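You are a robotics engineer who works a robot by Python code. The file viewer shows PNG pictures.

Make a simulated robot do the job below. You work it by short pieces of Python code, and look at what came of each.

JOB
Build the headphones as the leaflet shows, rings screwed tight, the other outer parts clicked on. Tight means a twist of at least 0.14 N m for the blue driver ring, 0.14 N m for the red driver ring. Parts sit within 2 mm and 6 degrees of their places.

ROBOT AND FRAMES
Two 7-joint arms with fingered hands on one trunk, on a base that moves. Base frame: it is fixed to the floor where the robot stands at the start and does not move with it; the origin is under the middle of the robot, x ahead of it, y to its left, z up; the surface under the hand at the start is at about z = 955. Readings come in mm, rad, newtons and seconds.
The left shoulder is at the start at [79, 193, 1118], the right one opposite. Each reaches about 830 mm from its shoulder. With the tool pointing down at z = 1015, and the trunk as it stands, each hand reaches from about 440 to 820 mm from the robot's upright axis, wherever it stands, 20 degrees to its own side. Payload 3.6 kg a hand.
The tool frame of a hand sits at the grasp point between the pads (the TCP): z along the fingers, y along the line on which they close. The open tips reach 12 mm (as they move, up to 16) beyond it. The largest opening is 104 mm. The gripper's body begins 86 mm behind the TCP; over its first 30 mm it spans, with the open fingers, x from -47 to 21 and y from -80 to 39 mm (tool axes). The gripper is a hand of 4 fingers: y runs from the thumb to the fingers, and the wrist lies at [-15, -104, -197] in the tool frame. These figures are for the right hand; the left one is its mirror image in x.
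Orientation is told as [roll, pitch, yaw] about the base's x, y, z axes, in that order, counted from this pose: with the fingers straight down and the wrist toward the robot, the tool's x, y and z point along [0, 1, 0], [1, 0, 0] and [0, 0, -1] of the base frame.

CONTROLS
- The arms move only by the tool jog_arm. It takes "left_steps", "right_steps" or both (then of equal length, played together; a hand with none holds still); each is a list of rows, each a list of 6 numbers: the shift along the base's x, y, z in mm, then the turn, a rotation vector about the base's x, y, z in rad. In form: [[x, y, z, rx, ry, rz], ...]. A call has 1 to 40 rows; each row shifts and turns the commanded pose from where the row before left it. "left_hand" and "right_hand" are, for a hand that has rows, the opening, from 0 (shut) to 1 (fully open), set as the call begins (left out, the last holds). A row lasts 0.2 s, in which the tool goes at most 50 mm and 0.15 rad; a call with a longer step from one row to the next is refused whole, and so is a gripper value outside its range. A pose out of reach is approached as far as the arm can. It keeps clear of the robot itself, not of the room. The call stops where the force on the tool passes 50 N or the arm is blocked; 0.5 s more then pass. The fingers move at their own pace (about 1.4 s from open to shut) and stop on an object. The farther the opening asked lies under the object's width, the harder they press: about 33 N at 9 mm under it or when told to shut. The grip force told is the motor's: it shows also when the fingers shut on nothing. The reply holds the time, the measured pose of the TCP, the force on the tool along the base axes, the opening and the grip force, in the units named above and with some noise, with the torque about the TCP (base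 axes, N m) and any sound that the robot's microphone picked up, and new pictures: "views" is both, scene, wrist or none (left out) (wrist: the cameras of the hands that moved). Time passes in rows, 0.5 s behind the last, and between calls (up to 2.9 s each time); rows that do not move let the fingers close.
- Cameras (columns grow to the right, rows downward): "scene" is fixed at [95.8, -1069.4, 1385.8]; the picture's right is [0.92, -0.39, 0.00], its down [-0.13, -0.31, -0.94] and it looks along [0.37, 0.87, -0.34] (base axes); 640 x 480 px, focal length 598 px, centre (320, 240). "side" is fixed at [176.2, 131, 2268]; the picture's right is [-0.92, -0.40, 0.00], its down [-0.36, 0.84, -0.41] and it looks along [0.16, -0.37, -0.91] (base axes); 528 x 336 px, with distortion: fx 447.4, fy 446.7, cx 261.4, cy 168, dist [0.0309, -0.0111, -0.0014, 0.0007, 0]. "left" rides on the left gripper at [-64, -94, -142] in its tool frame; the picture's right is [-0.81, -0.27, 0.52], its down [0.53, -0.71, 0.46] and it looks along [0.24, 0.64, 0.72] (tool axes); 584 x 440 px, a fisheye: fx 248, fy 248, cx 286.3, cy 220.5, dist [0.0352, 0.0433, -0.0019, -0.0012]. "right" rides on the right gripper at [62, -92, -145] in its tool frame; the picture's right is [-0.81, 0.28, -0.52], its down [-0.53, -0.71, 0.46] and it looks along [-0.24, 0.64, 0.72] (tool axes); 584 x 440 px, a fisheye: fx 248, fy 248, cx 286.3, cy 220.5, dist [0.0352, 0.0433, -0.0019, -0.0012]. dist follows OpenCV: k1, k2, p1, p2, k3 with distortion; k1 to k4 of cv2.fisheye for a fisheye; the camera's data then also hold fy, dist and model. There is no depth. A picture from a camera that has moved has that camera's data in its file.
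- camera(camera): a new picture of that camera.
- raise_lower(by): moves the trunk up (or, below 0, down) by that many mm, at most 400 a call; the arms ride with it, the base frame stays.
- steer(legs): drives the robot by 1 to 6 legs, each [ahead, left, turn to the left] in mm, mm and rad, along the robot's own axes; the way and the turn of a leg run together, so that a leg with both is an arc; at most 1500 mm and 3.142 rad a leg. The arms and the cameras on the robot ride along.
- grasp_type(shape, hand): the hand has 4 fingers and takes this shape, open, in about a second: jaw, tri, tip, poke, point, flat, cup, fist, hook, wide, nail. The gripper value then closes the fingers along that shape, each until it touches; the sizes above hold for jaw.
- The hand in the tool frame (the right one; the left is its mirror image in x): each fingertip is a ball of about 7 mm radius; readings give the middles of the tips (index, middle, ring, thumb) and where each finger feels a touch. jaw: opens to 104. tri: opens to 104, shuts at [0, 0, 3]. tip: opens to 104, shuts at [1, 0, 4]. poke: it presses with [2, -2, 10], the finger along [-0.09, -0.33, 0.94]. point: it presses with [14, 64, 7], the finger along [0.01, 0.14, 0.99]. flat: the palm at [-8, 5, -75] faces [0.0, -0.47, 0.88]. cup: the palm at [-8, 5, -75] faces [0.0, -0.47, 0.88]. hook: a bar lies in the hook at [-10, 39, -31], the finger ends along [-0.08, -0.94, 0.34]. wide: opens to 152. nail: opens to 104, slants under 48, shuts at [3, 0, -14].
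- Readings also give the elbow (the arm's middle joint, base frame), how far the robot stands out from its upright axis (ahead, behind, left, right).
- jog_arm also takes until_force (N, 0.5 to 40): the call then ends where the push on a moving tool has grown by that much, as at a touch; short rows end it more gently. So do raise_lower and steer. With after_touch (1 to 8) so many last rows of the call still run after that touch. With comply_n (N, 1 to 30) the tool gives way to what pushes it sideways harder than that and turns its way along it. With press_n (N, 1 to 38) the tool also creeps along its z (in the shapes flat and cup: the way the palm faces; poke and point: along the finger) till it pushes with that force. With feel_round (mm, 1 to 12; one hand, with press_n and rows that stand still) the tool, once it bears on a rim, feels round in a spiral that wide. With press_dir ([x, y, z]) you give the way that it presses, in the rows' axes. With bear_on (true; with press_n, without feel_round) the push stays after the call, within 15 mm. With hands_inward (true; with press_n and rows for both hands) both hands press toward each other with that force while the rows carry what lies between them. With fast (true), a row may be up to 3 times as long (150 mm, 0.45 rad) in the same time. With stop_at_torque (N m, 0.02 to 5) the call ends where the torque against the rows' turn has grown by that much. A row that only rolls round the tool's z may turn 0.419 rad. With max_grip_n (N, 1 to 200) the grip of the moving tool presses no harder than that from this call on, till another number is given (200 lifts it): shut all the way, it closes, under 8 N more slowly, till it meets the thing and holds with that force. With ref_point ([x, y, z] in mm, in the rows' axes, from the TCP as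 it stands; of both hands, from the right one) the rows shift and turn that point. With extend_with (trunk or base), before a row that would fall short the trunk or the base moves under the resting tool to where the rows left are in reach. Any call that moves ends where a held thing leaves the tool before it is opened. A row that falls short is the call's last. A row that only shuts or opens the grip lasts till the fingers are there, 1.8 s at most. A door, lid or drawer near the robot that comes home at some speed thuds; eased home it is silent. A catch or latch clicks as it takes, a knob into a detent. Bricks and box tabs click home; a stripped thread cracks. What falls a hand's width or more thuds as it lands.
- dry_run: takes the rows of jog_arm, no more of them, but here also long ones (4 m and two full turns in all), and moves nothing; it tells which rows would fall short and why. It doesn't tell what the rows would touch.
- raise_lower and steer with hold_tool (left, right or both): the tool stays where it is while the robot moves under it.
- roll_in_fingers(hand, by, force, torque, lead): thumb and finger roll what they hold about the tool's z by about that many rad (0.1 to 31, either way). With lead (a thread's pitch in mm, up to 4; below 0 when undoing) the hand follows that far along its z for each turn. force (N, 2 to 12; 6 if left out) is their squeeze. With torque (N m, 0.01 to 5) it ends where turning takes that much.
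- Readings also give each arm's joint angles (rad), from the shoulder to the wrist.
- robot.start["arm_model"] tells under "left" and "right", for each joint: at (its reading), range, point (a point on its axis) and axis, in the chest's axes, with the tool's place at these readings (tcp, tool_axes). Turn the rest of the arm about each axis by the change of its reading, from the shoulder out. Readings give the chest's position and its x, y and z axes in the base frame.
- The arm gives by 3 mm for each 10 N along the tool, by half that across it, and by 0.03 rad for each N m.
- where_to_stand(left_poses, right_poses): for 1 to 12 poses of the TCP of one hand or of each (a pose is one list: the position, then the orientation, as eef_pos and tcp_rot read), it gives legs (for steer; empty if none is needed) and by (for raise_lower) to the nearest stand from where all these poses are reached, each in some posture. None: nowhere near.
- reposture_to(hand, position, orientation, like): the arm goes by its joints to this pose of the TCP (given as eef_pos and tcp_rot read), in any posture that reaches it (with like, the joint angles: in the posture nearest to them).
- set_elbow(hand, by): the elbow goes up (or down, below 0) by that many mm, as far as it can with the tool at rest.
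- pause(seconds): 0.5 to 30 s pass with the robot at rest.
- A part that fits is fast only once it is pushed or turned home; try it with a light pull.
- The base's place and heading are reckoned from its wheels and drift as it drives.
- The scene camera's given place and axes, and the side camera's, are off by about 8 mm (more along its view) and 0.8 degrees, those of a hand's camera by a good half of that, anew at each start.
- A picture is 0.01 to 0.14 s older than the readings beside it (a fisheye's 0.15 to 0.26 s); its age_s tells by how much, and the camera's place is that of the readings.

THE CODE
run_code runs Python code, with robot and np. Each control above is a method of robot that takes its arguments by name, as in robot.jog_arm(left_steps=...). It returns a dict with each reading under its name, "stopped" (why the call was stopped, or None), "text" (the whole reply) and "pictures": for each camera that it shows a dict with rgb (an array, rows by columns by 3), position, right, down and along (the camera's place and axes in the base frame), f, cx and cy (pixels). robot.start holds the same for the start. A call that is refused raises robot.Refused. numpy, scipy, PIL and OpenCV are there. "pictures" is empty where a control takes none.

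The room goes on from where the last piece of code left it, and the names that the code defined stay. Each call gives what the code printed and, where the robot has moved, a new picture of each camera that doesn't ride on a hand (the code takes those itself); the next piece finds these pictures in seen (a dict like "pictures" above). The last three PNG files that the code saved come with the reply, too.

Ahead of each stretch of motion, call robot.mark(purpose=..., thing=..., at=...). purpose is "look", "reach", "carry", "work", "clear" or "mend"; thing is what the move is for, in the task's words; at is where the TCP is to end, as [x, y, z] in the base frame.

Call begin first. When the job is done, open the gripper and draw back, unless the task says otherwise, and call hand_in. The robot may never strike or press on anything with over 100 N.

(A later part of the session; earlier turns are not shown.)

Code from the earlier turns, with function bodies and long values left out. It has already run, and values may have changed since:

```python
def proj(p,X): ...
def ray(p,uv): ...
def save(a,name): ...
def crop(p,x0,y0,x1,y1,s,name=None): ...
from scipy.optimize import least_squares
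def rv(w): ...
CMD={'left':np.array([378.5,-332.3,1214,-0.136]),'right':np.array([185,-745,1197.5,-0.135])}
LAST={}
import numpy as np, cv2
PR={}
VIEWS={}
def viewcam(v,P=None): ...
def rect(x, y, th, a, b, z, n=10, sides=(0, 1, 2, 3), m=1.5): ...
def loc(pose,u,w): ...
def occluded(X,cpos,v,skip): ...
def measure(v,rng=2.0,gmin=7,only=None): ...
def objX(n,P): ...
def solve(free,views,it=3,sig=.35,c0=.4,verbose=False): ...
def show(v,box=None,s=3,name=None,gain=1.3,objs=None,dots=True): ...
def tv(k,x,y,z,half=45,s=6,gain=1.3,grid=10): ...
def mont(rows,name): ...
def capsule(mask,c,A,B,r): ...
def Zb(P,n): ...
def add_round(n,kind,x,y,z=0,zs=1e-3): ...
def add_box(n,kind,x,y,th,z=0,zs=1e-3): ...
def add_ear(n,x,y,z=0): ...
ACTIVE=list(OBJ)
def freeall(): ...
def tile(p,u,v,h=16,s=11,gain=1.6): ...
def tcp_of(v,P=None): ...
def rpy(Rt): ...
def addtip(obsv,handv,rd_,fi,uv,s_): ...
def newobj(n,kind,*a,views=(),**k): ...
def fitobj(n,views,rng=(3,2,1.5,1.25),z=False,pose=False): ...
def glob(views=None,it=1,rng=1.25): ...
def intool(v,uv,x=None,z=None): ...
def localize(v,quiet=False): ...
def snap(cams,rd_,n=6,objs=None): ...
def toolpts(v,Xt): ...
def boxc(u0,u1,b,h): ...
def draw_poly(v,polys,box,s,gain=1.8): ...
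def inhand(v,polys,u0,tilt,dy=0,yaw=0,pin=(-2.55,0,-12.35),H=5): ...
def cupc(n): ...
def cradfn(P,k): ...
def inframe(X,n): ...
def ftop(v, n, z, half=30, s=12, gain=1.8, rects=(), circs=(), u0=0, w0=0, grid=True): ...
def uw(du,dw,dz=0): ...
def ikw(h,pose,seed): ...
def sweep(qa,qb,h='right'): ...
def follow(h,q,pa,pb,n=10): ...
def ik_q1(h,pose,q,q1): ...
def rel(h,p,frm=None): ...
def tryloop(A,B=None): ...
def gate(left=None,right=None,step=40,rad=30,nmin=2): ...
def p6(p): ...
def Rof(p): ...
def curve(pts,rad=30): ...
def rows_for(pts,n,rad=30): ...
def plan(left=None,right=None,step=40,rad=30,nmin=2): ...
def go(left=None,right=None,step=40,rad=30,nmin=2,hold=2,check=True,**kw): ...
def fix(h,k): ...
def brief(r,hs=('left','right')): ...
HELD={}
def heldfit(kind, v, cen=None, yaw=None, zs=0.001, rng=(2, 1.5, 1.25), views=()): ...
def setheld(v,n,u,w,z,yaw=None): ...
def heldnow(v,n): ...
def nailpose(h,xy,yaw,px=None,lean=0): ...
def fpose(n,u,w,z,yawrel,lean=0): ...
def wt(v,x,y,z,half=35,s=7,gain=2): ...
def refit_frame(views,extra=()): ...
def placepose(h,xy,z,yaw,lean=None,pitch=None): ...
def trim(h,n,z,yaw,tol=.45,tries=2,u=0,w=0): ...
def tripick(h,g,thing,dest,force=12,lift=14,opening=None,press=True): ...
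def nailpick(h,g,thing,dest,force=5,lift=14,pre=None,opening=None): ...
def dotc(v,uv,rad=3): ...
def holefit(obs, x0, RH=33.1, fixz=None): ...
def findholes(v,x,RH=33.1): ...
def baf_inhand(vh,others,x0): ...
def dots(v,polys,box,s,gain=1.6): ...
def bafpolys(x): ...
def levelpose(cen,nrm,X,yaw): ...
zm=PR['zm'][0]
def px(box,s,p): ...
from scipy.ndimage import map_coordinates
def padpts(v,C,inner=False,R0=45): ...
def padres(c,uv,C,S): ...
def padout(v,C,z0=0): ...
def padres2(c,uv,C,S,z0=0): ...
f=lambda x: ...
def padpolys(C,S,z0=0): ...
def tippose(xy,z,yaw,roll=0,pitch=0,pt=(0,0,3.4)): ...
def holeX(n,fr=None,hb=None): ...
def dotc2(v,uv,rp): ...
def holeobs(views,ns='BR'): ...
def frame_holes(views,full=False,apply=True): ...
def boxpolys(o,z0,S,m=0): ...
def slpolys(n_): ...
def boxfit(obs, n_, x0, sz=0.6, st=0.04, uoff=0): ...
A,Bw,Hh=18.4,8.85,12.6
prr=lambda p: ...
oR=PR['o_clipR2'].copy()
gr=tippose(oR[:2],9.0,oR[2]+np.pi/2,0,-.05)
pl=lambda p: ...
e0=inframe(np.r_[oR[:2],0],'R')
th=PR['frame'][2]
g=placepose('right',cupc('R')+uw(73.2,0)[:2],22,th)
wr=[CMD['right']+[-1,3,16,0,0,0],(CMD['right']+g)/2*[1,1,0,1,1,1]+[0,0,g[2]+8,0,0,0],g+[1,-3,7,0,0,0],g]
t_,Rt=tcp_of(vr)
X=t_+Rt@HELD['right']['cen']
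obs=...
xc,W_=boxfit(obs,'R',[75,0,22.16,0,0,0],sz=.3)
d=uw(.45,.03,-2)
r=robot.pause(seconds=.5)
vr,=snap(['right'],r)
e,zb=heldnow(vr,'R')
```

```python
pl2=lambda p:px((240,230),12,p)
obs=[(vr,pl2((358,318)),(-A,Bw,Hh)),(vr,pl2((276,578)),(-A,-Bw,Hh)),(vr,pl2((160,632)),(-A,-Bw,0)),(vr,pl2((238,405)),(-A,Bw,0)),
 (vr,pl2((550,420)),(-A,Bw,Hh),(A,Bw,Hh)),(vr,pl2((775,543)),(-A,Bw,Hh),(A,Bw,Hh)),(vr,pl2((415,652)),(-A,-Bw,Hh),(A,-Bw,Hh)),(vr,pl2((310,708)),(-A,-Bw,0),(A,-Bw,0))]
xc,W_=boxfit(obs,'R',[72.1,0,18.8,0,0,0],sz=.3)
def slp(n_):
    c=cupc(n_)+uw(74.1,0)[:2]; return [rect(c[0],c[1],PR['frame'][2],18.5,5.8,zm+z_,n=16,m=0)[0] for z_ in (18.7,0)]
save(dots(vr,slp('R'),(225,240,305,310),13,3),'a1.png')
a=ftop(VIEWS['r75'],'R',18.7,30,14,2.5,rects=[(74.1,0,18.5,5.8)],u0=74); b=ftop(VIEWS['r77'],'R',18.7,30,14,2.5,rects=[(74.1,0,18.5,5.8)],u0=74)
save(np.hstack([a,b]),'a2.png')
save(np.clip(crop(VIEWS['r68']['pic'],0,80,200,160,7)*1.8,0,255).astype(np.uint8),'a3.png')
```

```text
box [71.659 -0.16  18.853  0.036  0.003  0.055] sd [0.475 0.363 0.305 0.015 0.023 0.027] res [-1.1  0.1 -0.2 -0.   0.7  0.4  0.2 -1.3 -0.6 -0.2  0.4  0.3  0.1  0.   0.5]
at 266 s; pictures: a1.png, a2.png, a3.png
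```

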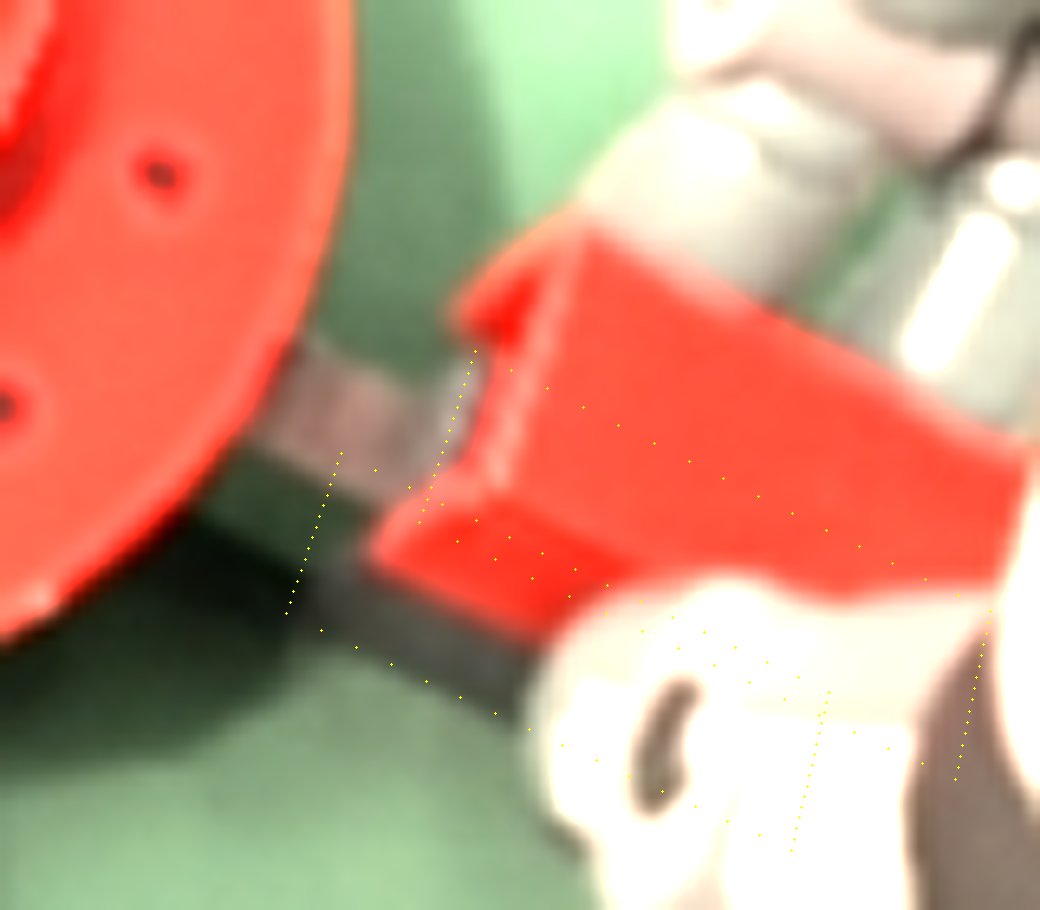

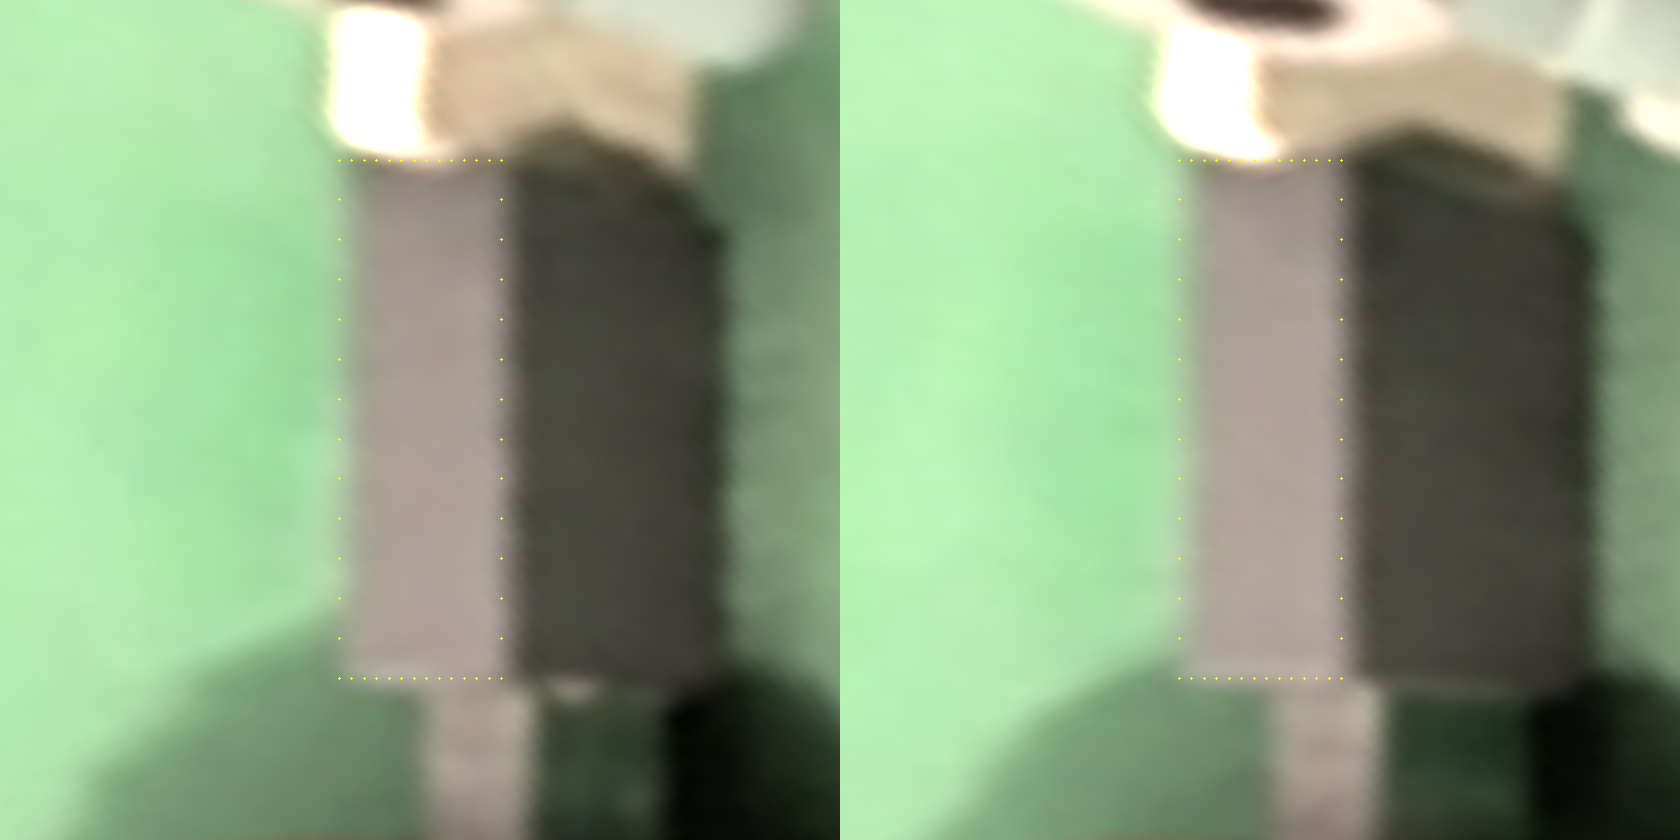

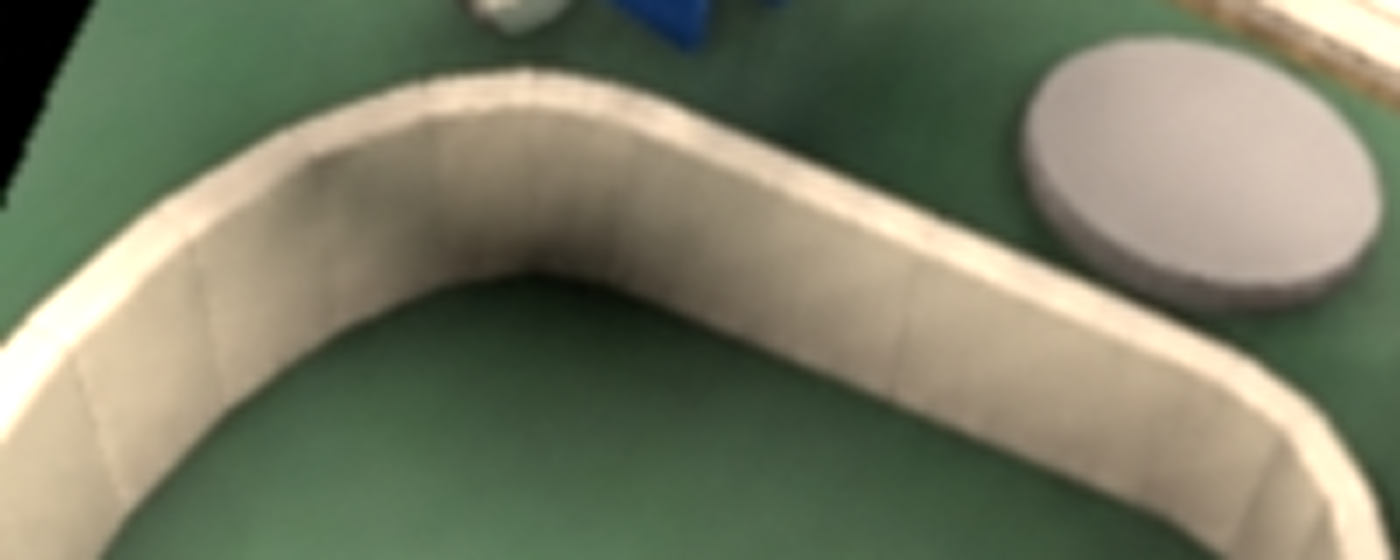

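```python
setheld(vr,'R',71.8,-.16,18.85,.03)
d=uw(1.4,-.4,.9)
robot.mark(purpose="mend",thing="red clip",at=[487.,-394.5,988.])
r=robot.jog_arm(right_steps=[[*map(float,d[:3]),0,0,-.032],[0]*6,[0]*6]); brief(r,['right'])
vr,=snap(['right'],r); frame_holes([vr]); e,zb=heldnow(vr,'R')
save(dots(vr,slp('R'),(240,230,320,305),12,2),'a1.png')
```

```text
in hand {'cen': array([-0.316, -2.82 , 12.35 ]), 'yaw': np.float64(-1.4841126565990215)}
t 266.8 
  right [487.3, -394.8, 1000.1] [0.007, -0.042, 1.35] F [0.27, 0.77, 0.02] M [0.01, 0.0, 0.03] w 13.6 g 10.0 tips [8.5, 11.3, 4.5] [-0.7, -16.5, 3.2] touch [[7.9, 7.4, 3.2], [-8.7, 8.3, 3.1], None, [-0.3, -10.8, 2.9]]
r81 tcp [ 487.   -394.4   999.92] [ 0.007 -0.04   1.355] n 680 med 0.24 corr [0.5 2.  0.4] sd [0.05 0.04 0.05]
frame [ 422.55  -327.05    -0.134]  {'r81B': 9, 'r81R': 12} med px 0.18
part at u,w [72.9  -0.39] z 20.15 yaw 0.004
at 267 s; pictures: scene, side, a1.png
```

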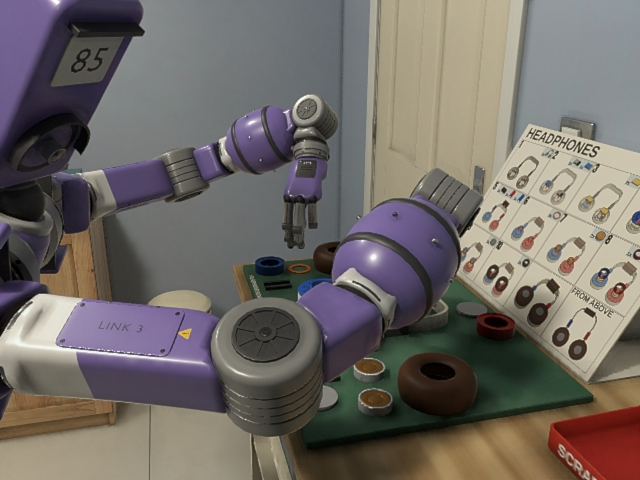

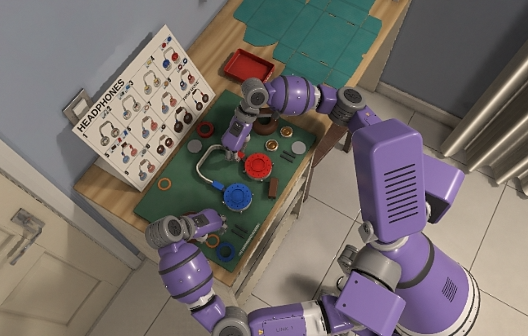

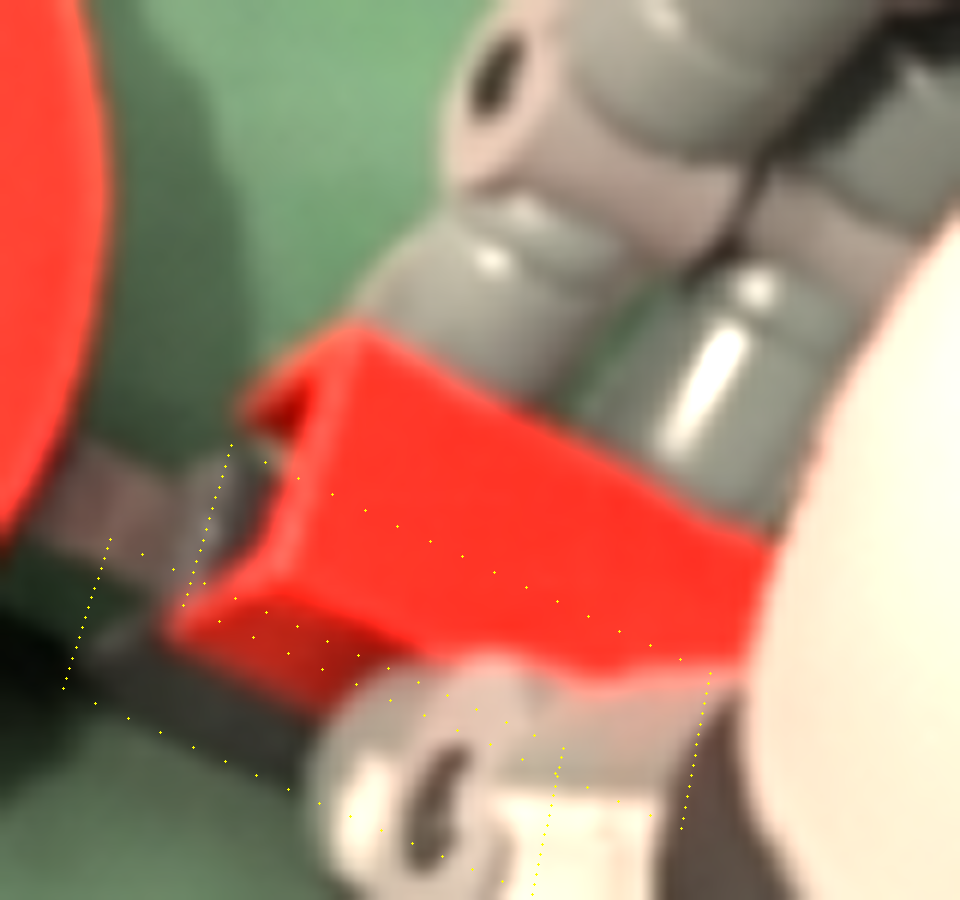

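```python
robot.mark(purpose="work",thing="red clip",at=[487.,-394.5,988.])
r=robot.jog_arm(right_steps=[[0,0,-1.5,0,0,0]]*2+[[0,0,-2,0,0,0]]*6,until_force=3); brief(r,['right'])
r=robot.pause(seconds=.5); brief(r,['right'])
vr,=snap(['right'],r); frame_holes([vr]); e,zb=heldnow(vr,'R')
save(dots(vr,slp('R'),(240,230,320,305),12,2),'a1.png')
```

```text
t 269.0 heard: snap | stopped in row 8 (right hand): the force on the tool changed by as much as was asked; the commanded pose now lies on the row's line, as far along as the tool got
  right [486.2, -394.6, 990.7] [0.006, -0.044, 1.35] F [0.5, 0.1, -0.3] M [-0.04, 0.07, 0.01] w 14.4 g 10.5 tips [8.5, 11.3, 4.5] [-0.7, -16.5, 3.2] touch [[8.5, 7.6, 3.2], [-8.3, 7.5, 3.2], None, [0.5, -11.6, 2.5]]
t 269.5 
  right [486.2, -394.5, 990.7] [0.006, -0.044, 1.35] F [-0.2, 0.13, 0.44] M [-0.02, -0.01, 0.05] w 14.4 g 10.2 tips [8.5, 11.3, 4.5] [-0.7, -16.5, 3.2] touch [[7.0, 6.7, 2.3], [-8.9, 7.5, 2.8], None, [0.7, -11.1, 2.8]]
r82 tcp [ 486.95 -394.28  988.88] [ 0.008 -0.039  1.35 ] n 677 med 0.25 corr [ 0.5  1.4 -0.8] sd [0.04 0.04 0.05]
frame [ 422.534 -327.131   -0.134]  {'r82B': 9, 'r82R': 12} med px 0.13
part at u,w [72.85 -0.17] z 9.11 yaw 0.001
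at 270 s; pictures: scene, side, a1.png
```

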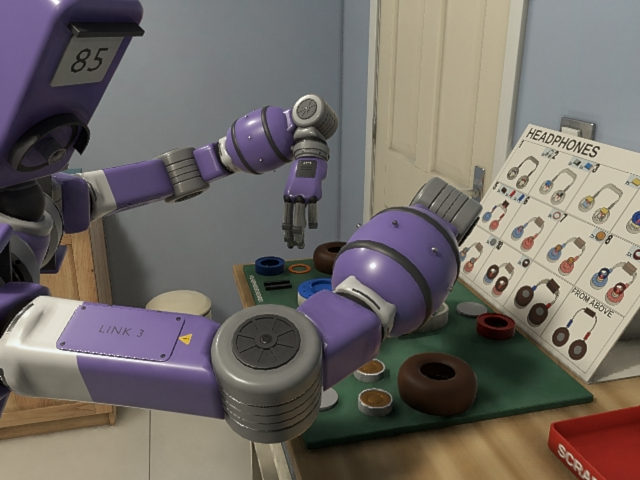

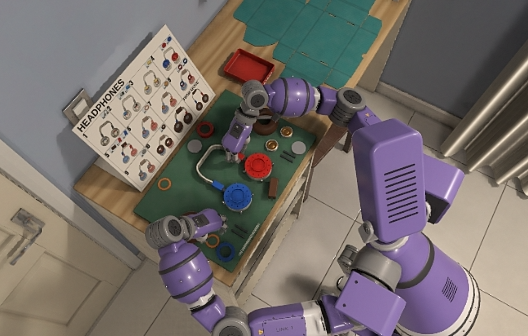

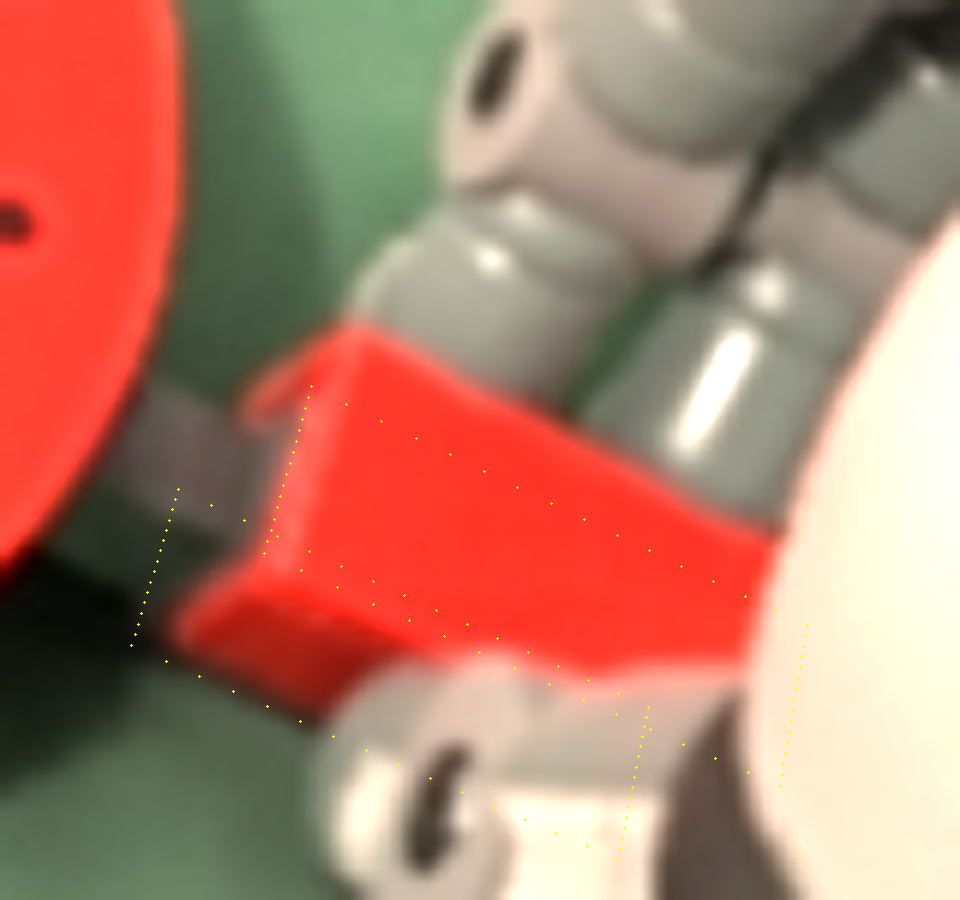

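```python
r=robot.jog_arm(right_steps=[[0,0,-3,0,0,0],[0]*6,[0]*6]); brief(r,['right'])
v_,=snap(['right'],r); heldnow(v_,'R')
r=robot.jog_arm(right_steps=[[0,0,4.5,0,0,0],[0]*6,[0]*6,[0]*6]); brief(r,['right']); LAST['r']=r
vr,=snap(['right'],r); heldnow(vr,'R')
save(dots(vr,slp('R'),(240,230,320,305),12,2),'a1.png')
fitobj('hpad',[VIEWS[k] for k in ('l61','l70','r75','r78','r52')]); oP=PR['o_hpad'].copy()
CMD['right']=np.r_[tcp_of(vr)[0]+[0,0,-1.3],1.35,0,-.05]
gp=tippose(oP[:2],17,oP[2]-np.pi/2,0,-.05)
wr=[CMD['right']+[0,0,22,0,0,0],p6([430,-372,zm+66,.9,0,-.05]),gp+[8,-2,38,.06,0,0],gp+[0,0,20,0,0,0]]
print(gate(right=wr+[gp],step=30))
```

```text
t 270.3 
  right [486.6, -396.0, 988.2] [0.005, -0.044, 1.351] F [0.4, -0.73, 4.62] M [0.0, 0.0, 0.04] w 14.3 g 9.7 tips [8.5, 11.3, 4.5] [-0.7, -16.5, 3.2] touch [[8.5, 6.9, 3.7], [-9.4, 7.6, 3.4], None, [0.4, -11.2, 3.0]]
r83 tcp [ 486.86 -394.23  988.42] [ 0.007 -0.04   1.35 ] n 662 med 0.24 corr [-0.4  1.9 -1.1] sd [0.04 0.04 0.05]
part at u,w [72.77 -0.12] z 8.65 yaw 0.0
t 271.2 
  right [487.7, -394.5, 990.0] [0.006, -0.042, 1.35] F [-0.64, 0.09, -0.79] M [-0.04, 0.02, 0.01] w 14.3 g 10.4 tips [8.5, 11.8, 3.9] [-0.7, -16.5, 3.2] touch [[7.7, 6.6, 3.0], [-9.1, 8.7, 3.3], None, [1.5, -10.9, 3.2]]
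r84 tcp [ 487.15 -394.53  989.22] [ 0.008 -0.038  1.351] n 675 med 0.24 corr [ 0.7  1.7 -0.8] sd [0.05 0.04 0.05]
part at u,w [73.08 -0.39] z 9.45 yaw 0.001
hpad [ 342.327 -338.202    1.835] z [0.] sd [0.049 0.067 0.003] n 162 med 0.25
True
at 271 s; pictures: scene, side, a1.png
```

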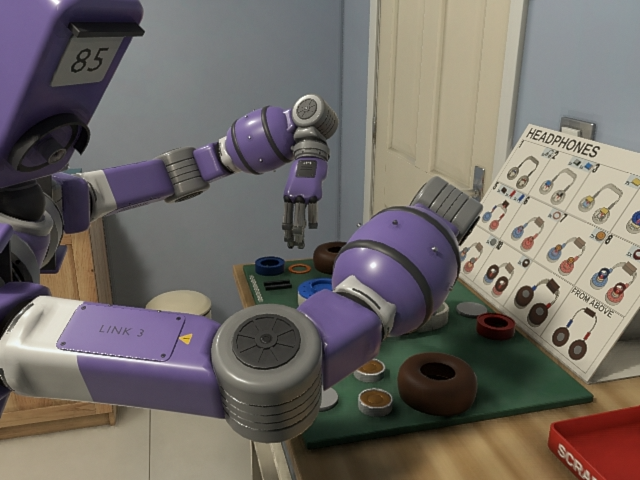

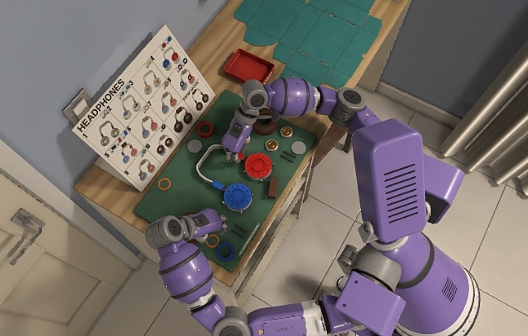

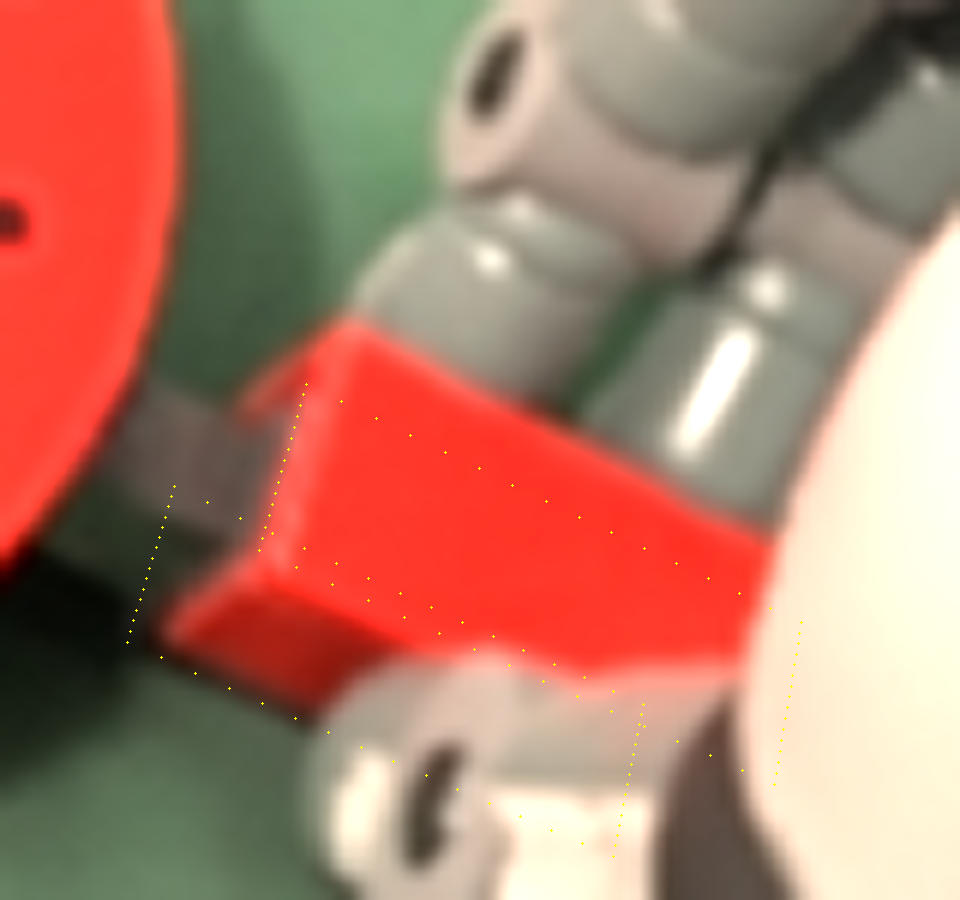

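```python
q=np.array(r['right_joint angles']); print(q)
qq=q; pa=CMD['right'][:4]
for w in wr+[gp]:
    qq=follow('right',qq,pa,w[:4]); pa=w[:4]; print(qq.round(2))
if qq[1]>.25:
    robot.mark(purpose="clear",thing="red clip",at=[float(x) for x in wr[0][:3]])
    r=robot.jog_arm(right_steps=[[0,0,-1.3,0,0,0],[0]*6],right_hand=.35); brief(r,['right'])
    robot.mark(purpose="reach",thing="head pad",at=[float(x) for x in gp[:3]])
    r=go(right=wr,step=30)
    print(r['right_joint angles'])
    vr,=snap(['right'],r); fitobj('hpad',[vr]); print(PR['o_hpad']-oP)
    crop(vr['pic'],0,0,584,440,2,'a_right.png')
```

```text
[ 2.014  0.503 -1.145  1.237  1.838 -1.4   -0.77 ]
[ 2.08  0.48 -1.15  1.22  1.83 -1.45 -0.73]
[ 2.14  0.67 -1.2   1.75  1.61 -1.29  0.06]
[ 2.25  0.66 -1.29  2.22  1.28 -1.5   1.1 ]
[ 2.23  0.65 -1.33  2.27  1.22 -1.53  1.21]
[ 2.19  0.65 -1.36  2.29  1.16 -1.51  1.23]
t 272.1 
  right [488.5, -395.2, 989.8] [0.008, -0.04, 1.35] F [0.8, 0.0, 0.1] M [0.0, 0.02, 0.01] w 19.5 g 0.1 tips [9.2, 14.5, 3.6] [0.1, -20.1, 2.8] touch None
t 276.4 
  right [341.6, -339.0, 1011.1] [0.006, -0.042, 0.265] F [-0.28, -0.05, -0.36] M [0.01, 0.0, -0.02] w 36.6 g 0.0 tips [9.6, 25.7, 4.3] [-0.2, -27.5, 2.6] touch None
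[2.196, 0.663, -1.311, 2.307, 1.166, -1.525, 1.229]
r85 tcp [ 341.08 -340.77 1009.2 ] [ 0.011 -0.044  0.265] n 690 med 0.15 corr [-0.5 -0.5 -0.1] sd [0.08 0.16 0.06]
hpad [ 343.236 -339.046    1.856] z [0.] sd [0.172 0.208 0.009] n 31 med 0.22
[ 0.91  -0.845  0.022]
at 276 s; pictures: scene, side, a_right.png
```

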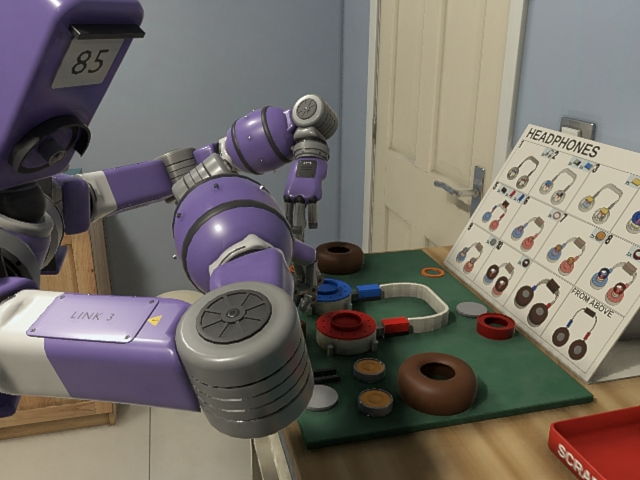

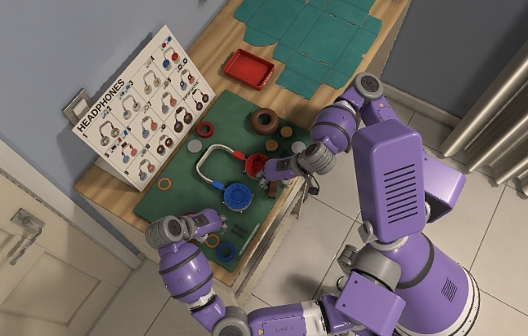

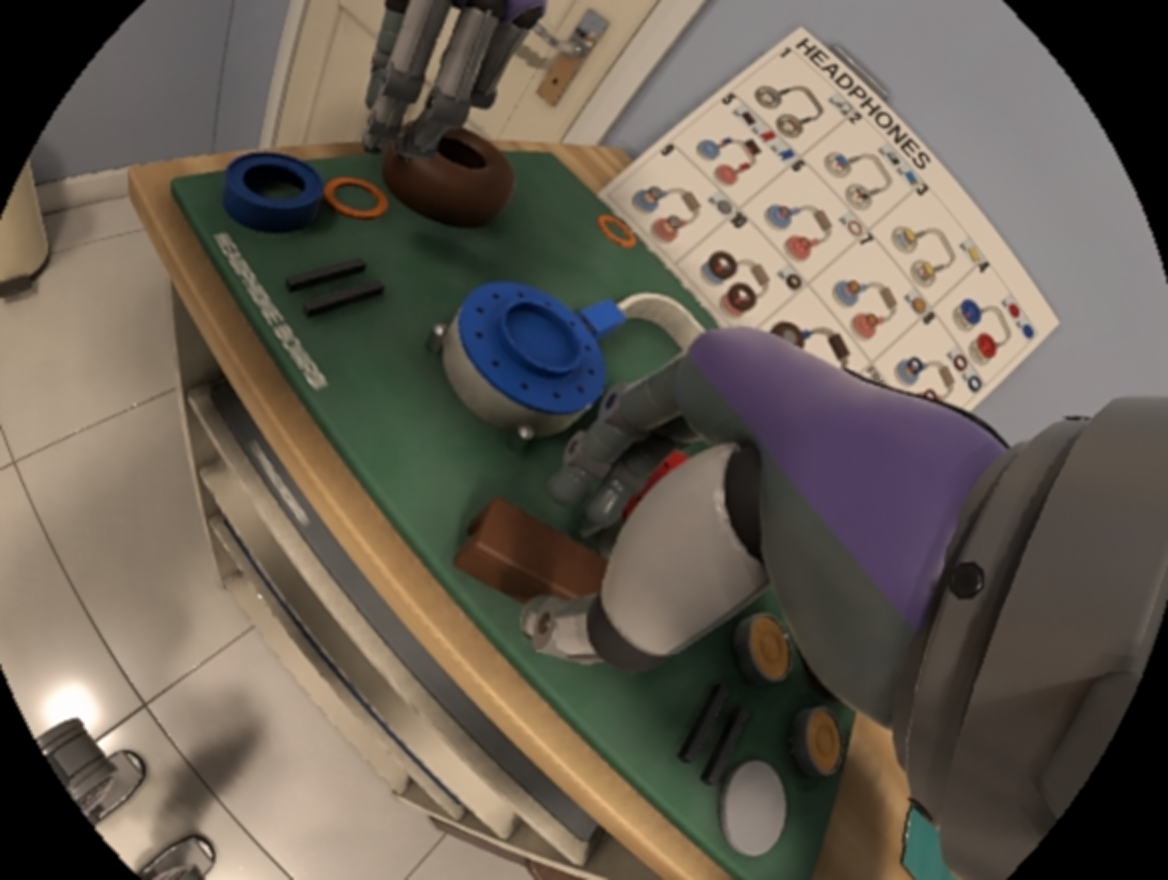

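```python
oP=np.array([342.9,-338.7,1.845]); PR['o_hpad']=oP.copy(); fix('right',vr)
gp=tippose(oP[:2]+[.6,.2],16,oP[2]-np.pi/2,0,-.05)
r=go(right=[gp],step=9,until_force=4,hold=0)
if not r['stopped']:
    r=robot.jog_arm(right_steps=[[0]*6]*2,right_hand=0,max_grip_n=12); brief(r,['right']); LAST['r']=r
ACTIVE.remove('hpad')
vr,=snap(['right'],r); print(r['right_fingertips'])
save(np.clip(crop(vr['pic'],215,215,325,325,9)*2,0,255).astype(np.uint8),'a1.png')
save(np.clip(crop(VIEWS['r78']['pic'],100,70,220,190,8)*2,0,255).astype(np.uint8),'a2.png')
save(np.clip(crop(VIEWS['r61']['pic'],95,60,145,125,14)*2.5,0,255).astype(np.uint8),'a3.png')
```

```text
t 277.8 
  right [343.5, -335.9, 987.8] [0.006, -0.046, 0.271] F [-0.4, 0.5, 0.8] M [-0.01, 0.01, -0.01] w 36.6 g 0.0 tips [9.6, 25.7, 4.3] [-0.2, -27.5, 2.6] touch None
t 279.5 
  right [343.6, -336.2, 988.1] [0.006, -0.046, 0.271] F [0.11, 0.16, 0.13] M [0.05, -0.01, 0.03] w 20.6 g 12.1 tips [9.2, 15.0, 3.7] [0.0, -19.2, 2.4] touch [[9.1, 11.0, 3.8], [-8.9, 12.1, 3.0], None, [0.1, -13.5, 2.3]]
r86 tcp [ 343.39 -338.43  986.76] [ 0.01  -0.042  0.274] n 643 med 0.17 corr [-0.5  0.4 -0.3] sd [0.09 0.15 0.06]
[[9.2, 15.0, 3.7], [-8.4, 17.5, 3.5], [-25.4, -6.7, -62.5], [0.0, -19.2, 2.4]]
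at 280 s; pictures: scene, side, a1.png, a2.png, a3.png
```

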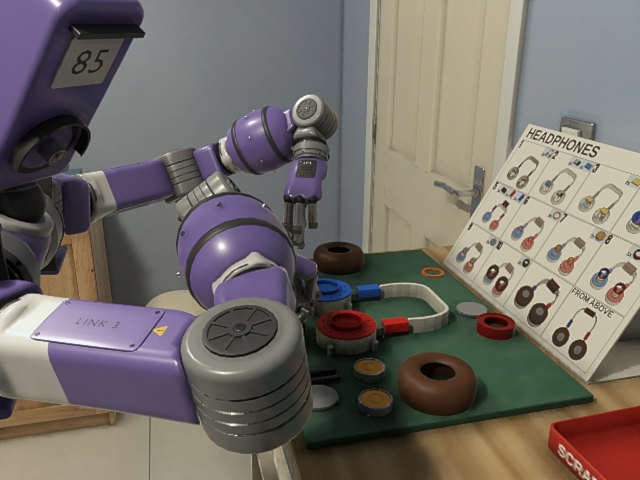

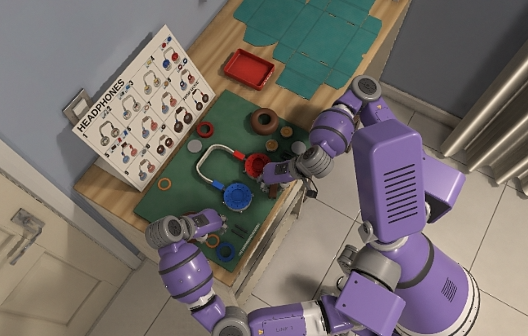

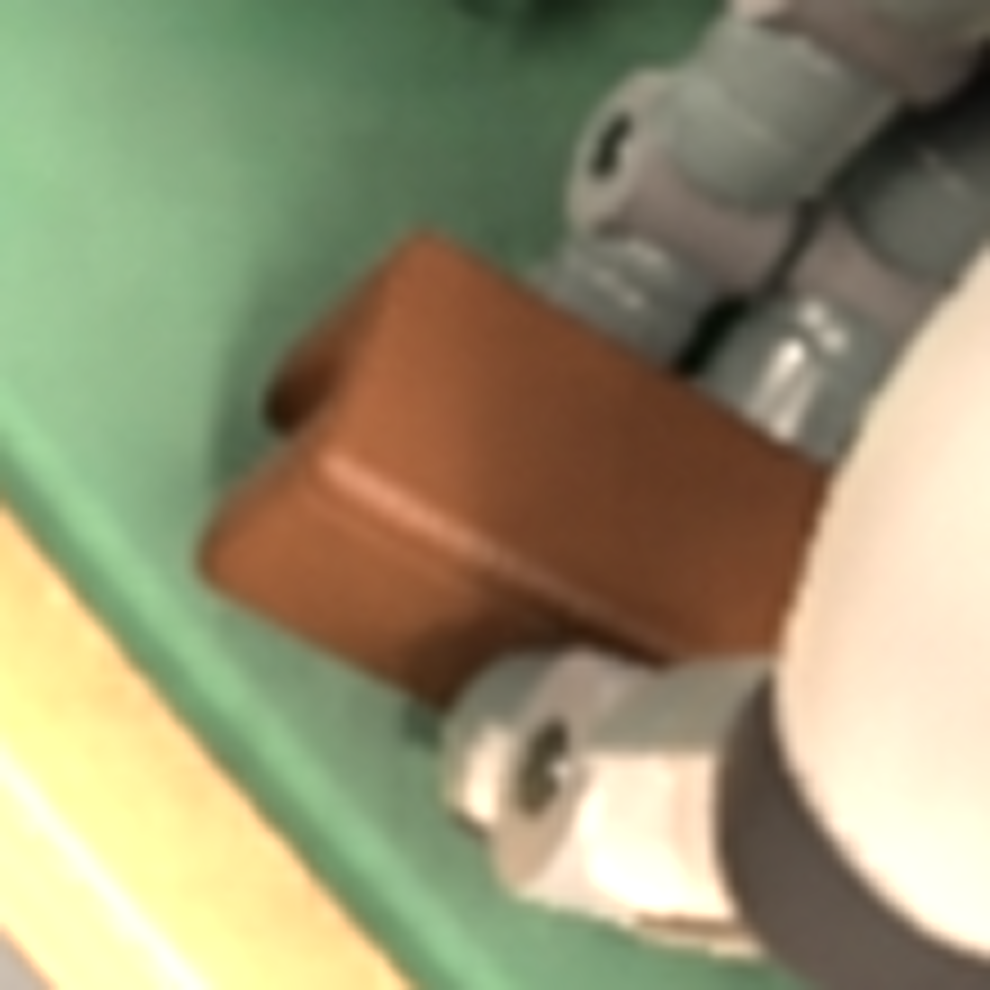

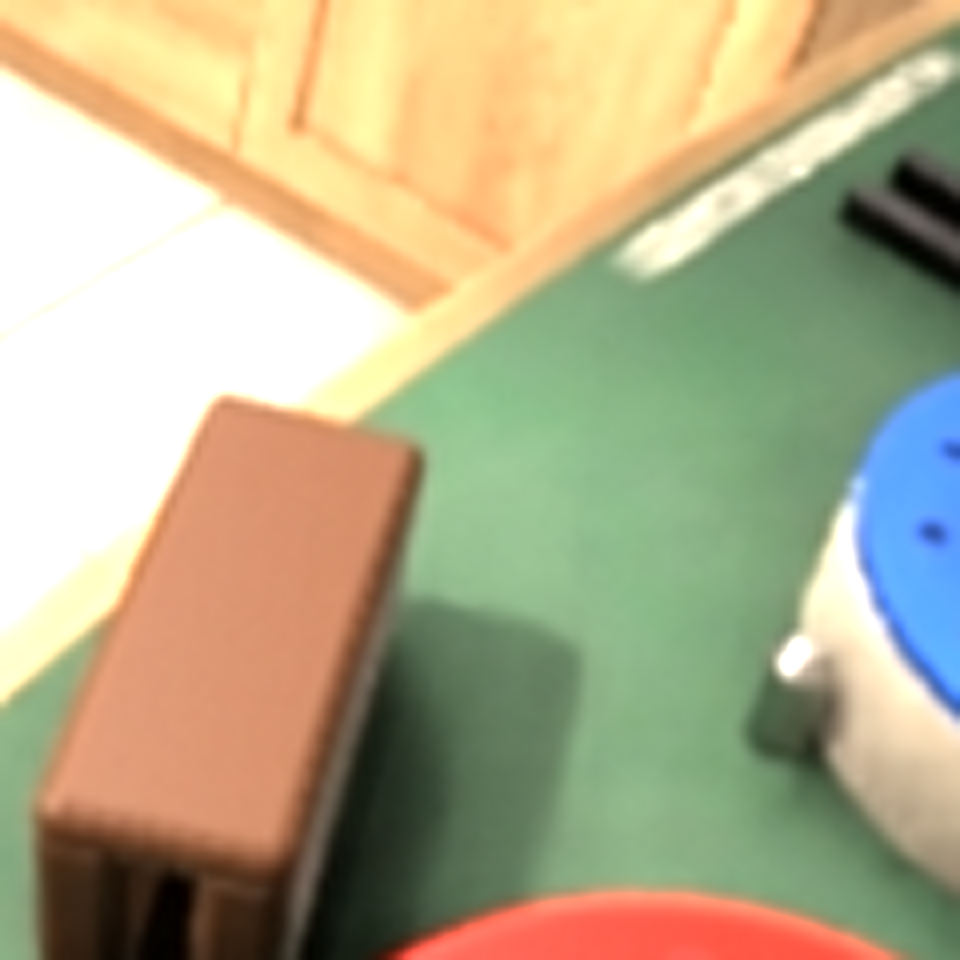

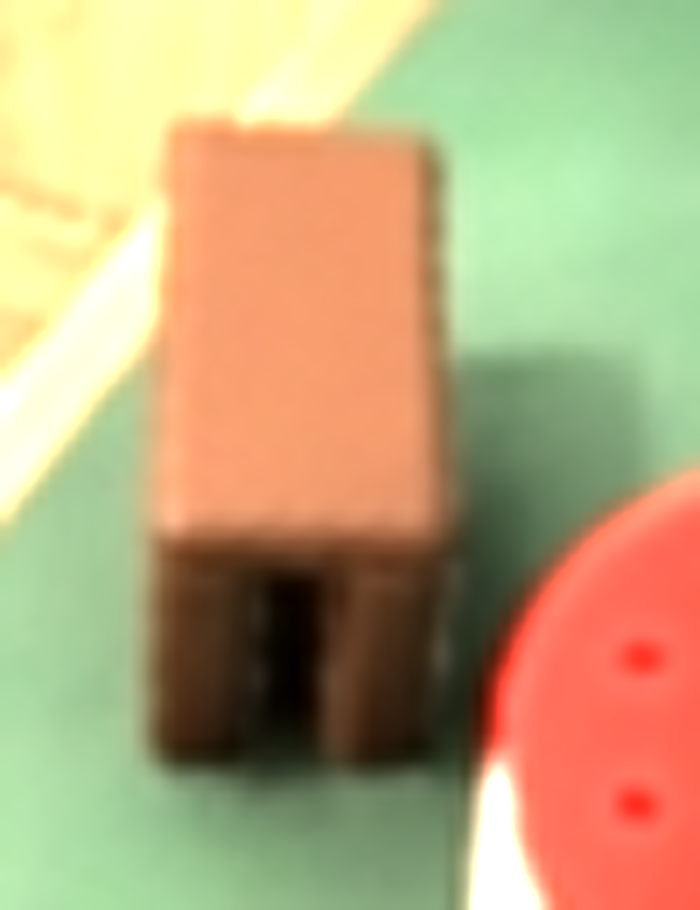

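```python
from scipy.spatial import ConvexHull
def rb_sdf(P,S):
    a,b,h,rho=S; q=abs(P-[0,0,h/2])-[a-rho,b-rho,h/2-rho]; return np.linalg.norm(np.clip(q,0,None),axis=-1)+np.minimum(q.max(-1),0)-rho
def rb_R(x): return rv([0,0,x[3]])@rv([x[4],x[5],0])
def rb_hull(c,x,S,step=1.5):
    a,b,h,rho=S; D=np.random.RandomState(0).randn(400,3); D/=np.linalg.norm(D,axis=1)[:,None]
    P=[np.array([s1*(a-rho),s2*(b-rho),z_])+rho*D for s1 in(-1,1) for s2 in(-1,1) for z_ in(rho,h-rho)]
    U=proj(c,np.r_[x[:2],zm+x[2]]+np.vstack(P)@rb_R(x).T); Hh_=U[ConvexHull(U).vertices]; Hh_=np.vstack([Hh_,Hh_[:1]])
    s=np.r_[0,np.cumsum(np.linalg.norm(np.diff(Hh_,axis=0),axis=1))]; t=np.arange(0,s[-1],step); f=lambda t:np.c_[np.interp(t%s[-1],s,Hh_[:,0]),np.interp(t%s[-1],s,Hh_[:,1])]
    T=f(t+1)-f(t-1); T/=np.linalg.norm(T,axis=1)[:,None]; N=np.c_[T[:,1],-T[:,0]]; P=f(t)
    N*=np.sign(((P-P.mean(0))*N).sum(1))[:,None]; return P,N
def brown_edges(v,P,N,rng=3.5):
    im=v['pic']['rgb'].astype(float); lin=(im/255)**2.2; out=[]; s=np.arange(-rng-3,rng+3.01,.1)
    for p,n in zip(P,N):
        Q=p+s[:,None]*n; C=np.stack([map_coordinates(im[...,k],Q.T[::-1],order=1) for k in range(3)],1)
        f=(C[:,0]-C[:,1])/(C[:,0]+C[:,1]+20)
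        if not(.12<f[:15].min() and f[:15].max()<.36 and f[-15:].max()<.07): continue
        j=np.argmax(f<(f[:15].mean()+f[-15:].mean())/2)
        if j<20 or j>len(s)-21: continue
        ci,co=C[j-20],C[j+20]; d=ci-co; d-=0*d.mean()
        y=(C[:,0]-C[:,1]); th=(y[j-18]+y[j+18])/2; k=j-18+np.argmax(y[j-18:j+19]<th)
        if y[j-18]-y[j+18]>10: out.append(Q[k])
    return np.array(out).reshape(-1,2)
def rb_res(c,uv,x,S):
    D=np.array([ray(c,q) for q in uv]); o=c['position']; C=np.r_[x[:2],zm+x[2]]; R_=rb_R(x)
    t=((C+[0,0,12]-o)@D.T)[:,None]+np.linspace(-40,40,161); P=(o+t[...,None]*D[:,None]-C)@R_
    return rb_sdf(P,S).min(1)
SP=np.array([30.5,11.6,25.7,1.8]); xP=np.array([342.9,-338.7,0,1.845,0,0])
ks=['l61','l70','r75','r78','r61','r52','r85']
for it in range(2):
    OB=[]
    for k in ks:
        c=viewcam(VIEWS[k]); uv=brown_edges(VIEWS[k],*rb_hull(c,xP,SP)); OB.append((c,uv))
    f=lambda p:np.r_[np.concatenate([rb_res(c,uv,[p[0],p[1],0,p[2],0,0],p[3:7]) for c,uv in OB if len(uv)]),(p[6]-1.8)*.5]
    s=least_squares(f,np.r_[xP[:2],xP[3],SP],loss='soft_l1',f_scale=.2); xP[:2]=s.x[:2]; xP[3]=s.x[2]; SP=s.x[3:7]
    print([len(o[1]) for o in OB],s.x.round(3),np.median(abs(s.fun)))
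def padfit(v,x0,sz=.3,st=.03,tag=''):
    c=viewcam(v); x=np.array(x0,float)
    for it in range(3):
        uv=brown_edges(v,*rb_hull(c,x,SP,1.),rng=(4,2,2)[it])
        f=lambda p:np.r_[rb_res(c,uv,p,SP)/.15,(p[2]-x0[2])/sz,(p[4]-x0[4])/st,(p[5]-x0[5])/st]
        s=least_squares(f,x,loss='soft_l1',x_scale=[1,1,1,.02,.02,.02]); x=s.x
    print(tag,'pad',x.round(3),'sd',np.sqrt(np.diag(np.linalg.inv(s.jac.T@s.jac))).round(3),len(uv),'med',round(np.median(abs(s.fun))*.15,3)); return x,uv
x85,_=padfit(VIEWS['r85'],xP,tag='r85'); x85b,_=padfit(VIEWS['r85'],xP,sz=.01,st=.001,tag='r85 flat')
x86,uv=padfit(vr,xP+[-.7,-.2,0,.05,0,0],tag='r86'); x86b,_=padfit(vr,xP+[-.7,-.2,0,.05,0,0],sz=.01,st=.001,tag='r86 flat')
def showpts(v,uvs,box,s,gain=2):
    a=np.ascontiguousarray(np.clip(crop(v['pic'],*box,s)*gain,0,255).astype(np.uint8))
    for uv,col in zip(uvs,((255,255,0),(0,255,255),(255,0,255))):
        for q in ((uv-box[:2]+.5)*s-.5).round().astype(int): cv2.circle(a,tuple(q.tolist()),1,col,-1)
    return a
save(showpts(vr,[rb_hull(viewcam(vr),x86,SP)[0],uv],(225,225,320,315),11),'a1.png')
```

```text
[183, 57, 46, 78, 41, 88, 99] [ 343.227 -338.822    1.847   30.539   12.375   27.558    2.84 ] 0.273078279472597
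[185, 57, 45, 77, 40, 90, 99] [ 343.221 -338.825    1.847   30.529   12.368   27.55     2.813] 0.2726307519462987
r85 pad [ 342.662 -339.614    0.17     1.834    0.019    0.013] sd [0.13  0.07  0.328 0.003 0.007 0.005] 148 med 0.083
r85 flat pad [ 342.918 -339.438    0.002    1.843    0.007    0.   ] sd [0.061 0.04  0.01  0.002 0.004 0.001] 147 med 0.094
r86 pad [ 342.021 -339.886    0.037    1.84     0.008    0.013] sd [0.125 0.07  0.264 0.004 0.008 0.005] 128 med 0.071
r86 flat pad [ 342.12  -339.723    0.       1.849    0.       0.001] sd [0.043 0.035 0.01  0.002 0.001 0.001] 126 med 0.072
at 280 s; pictures: a1.png
```

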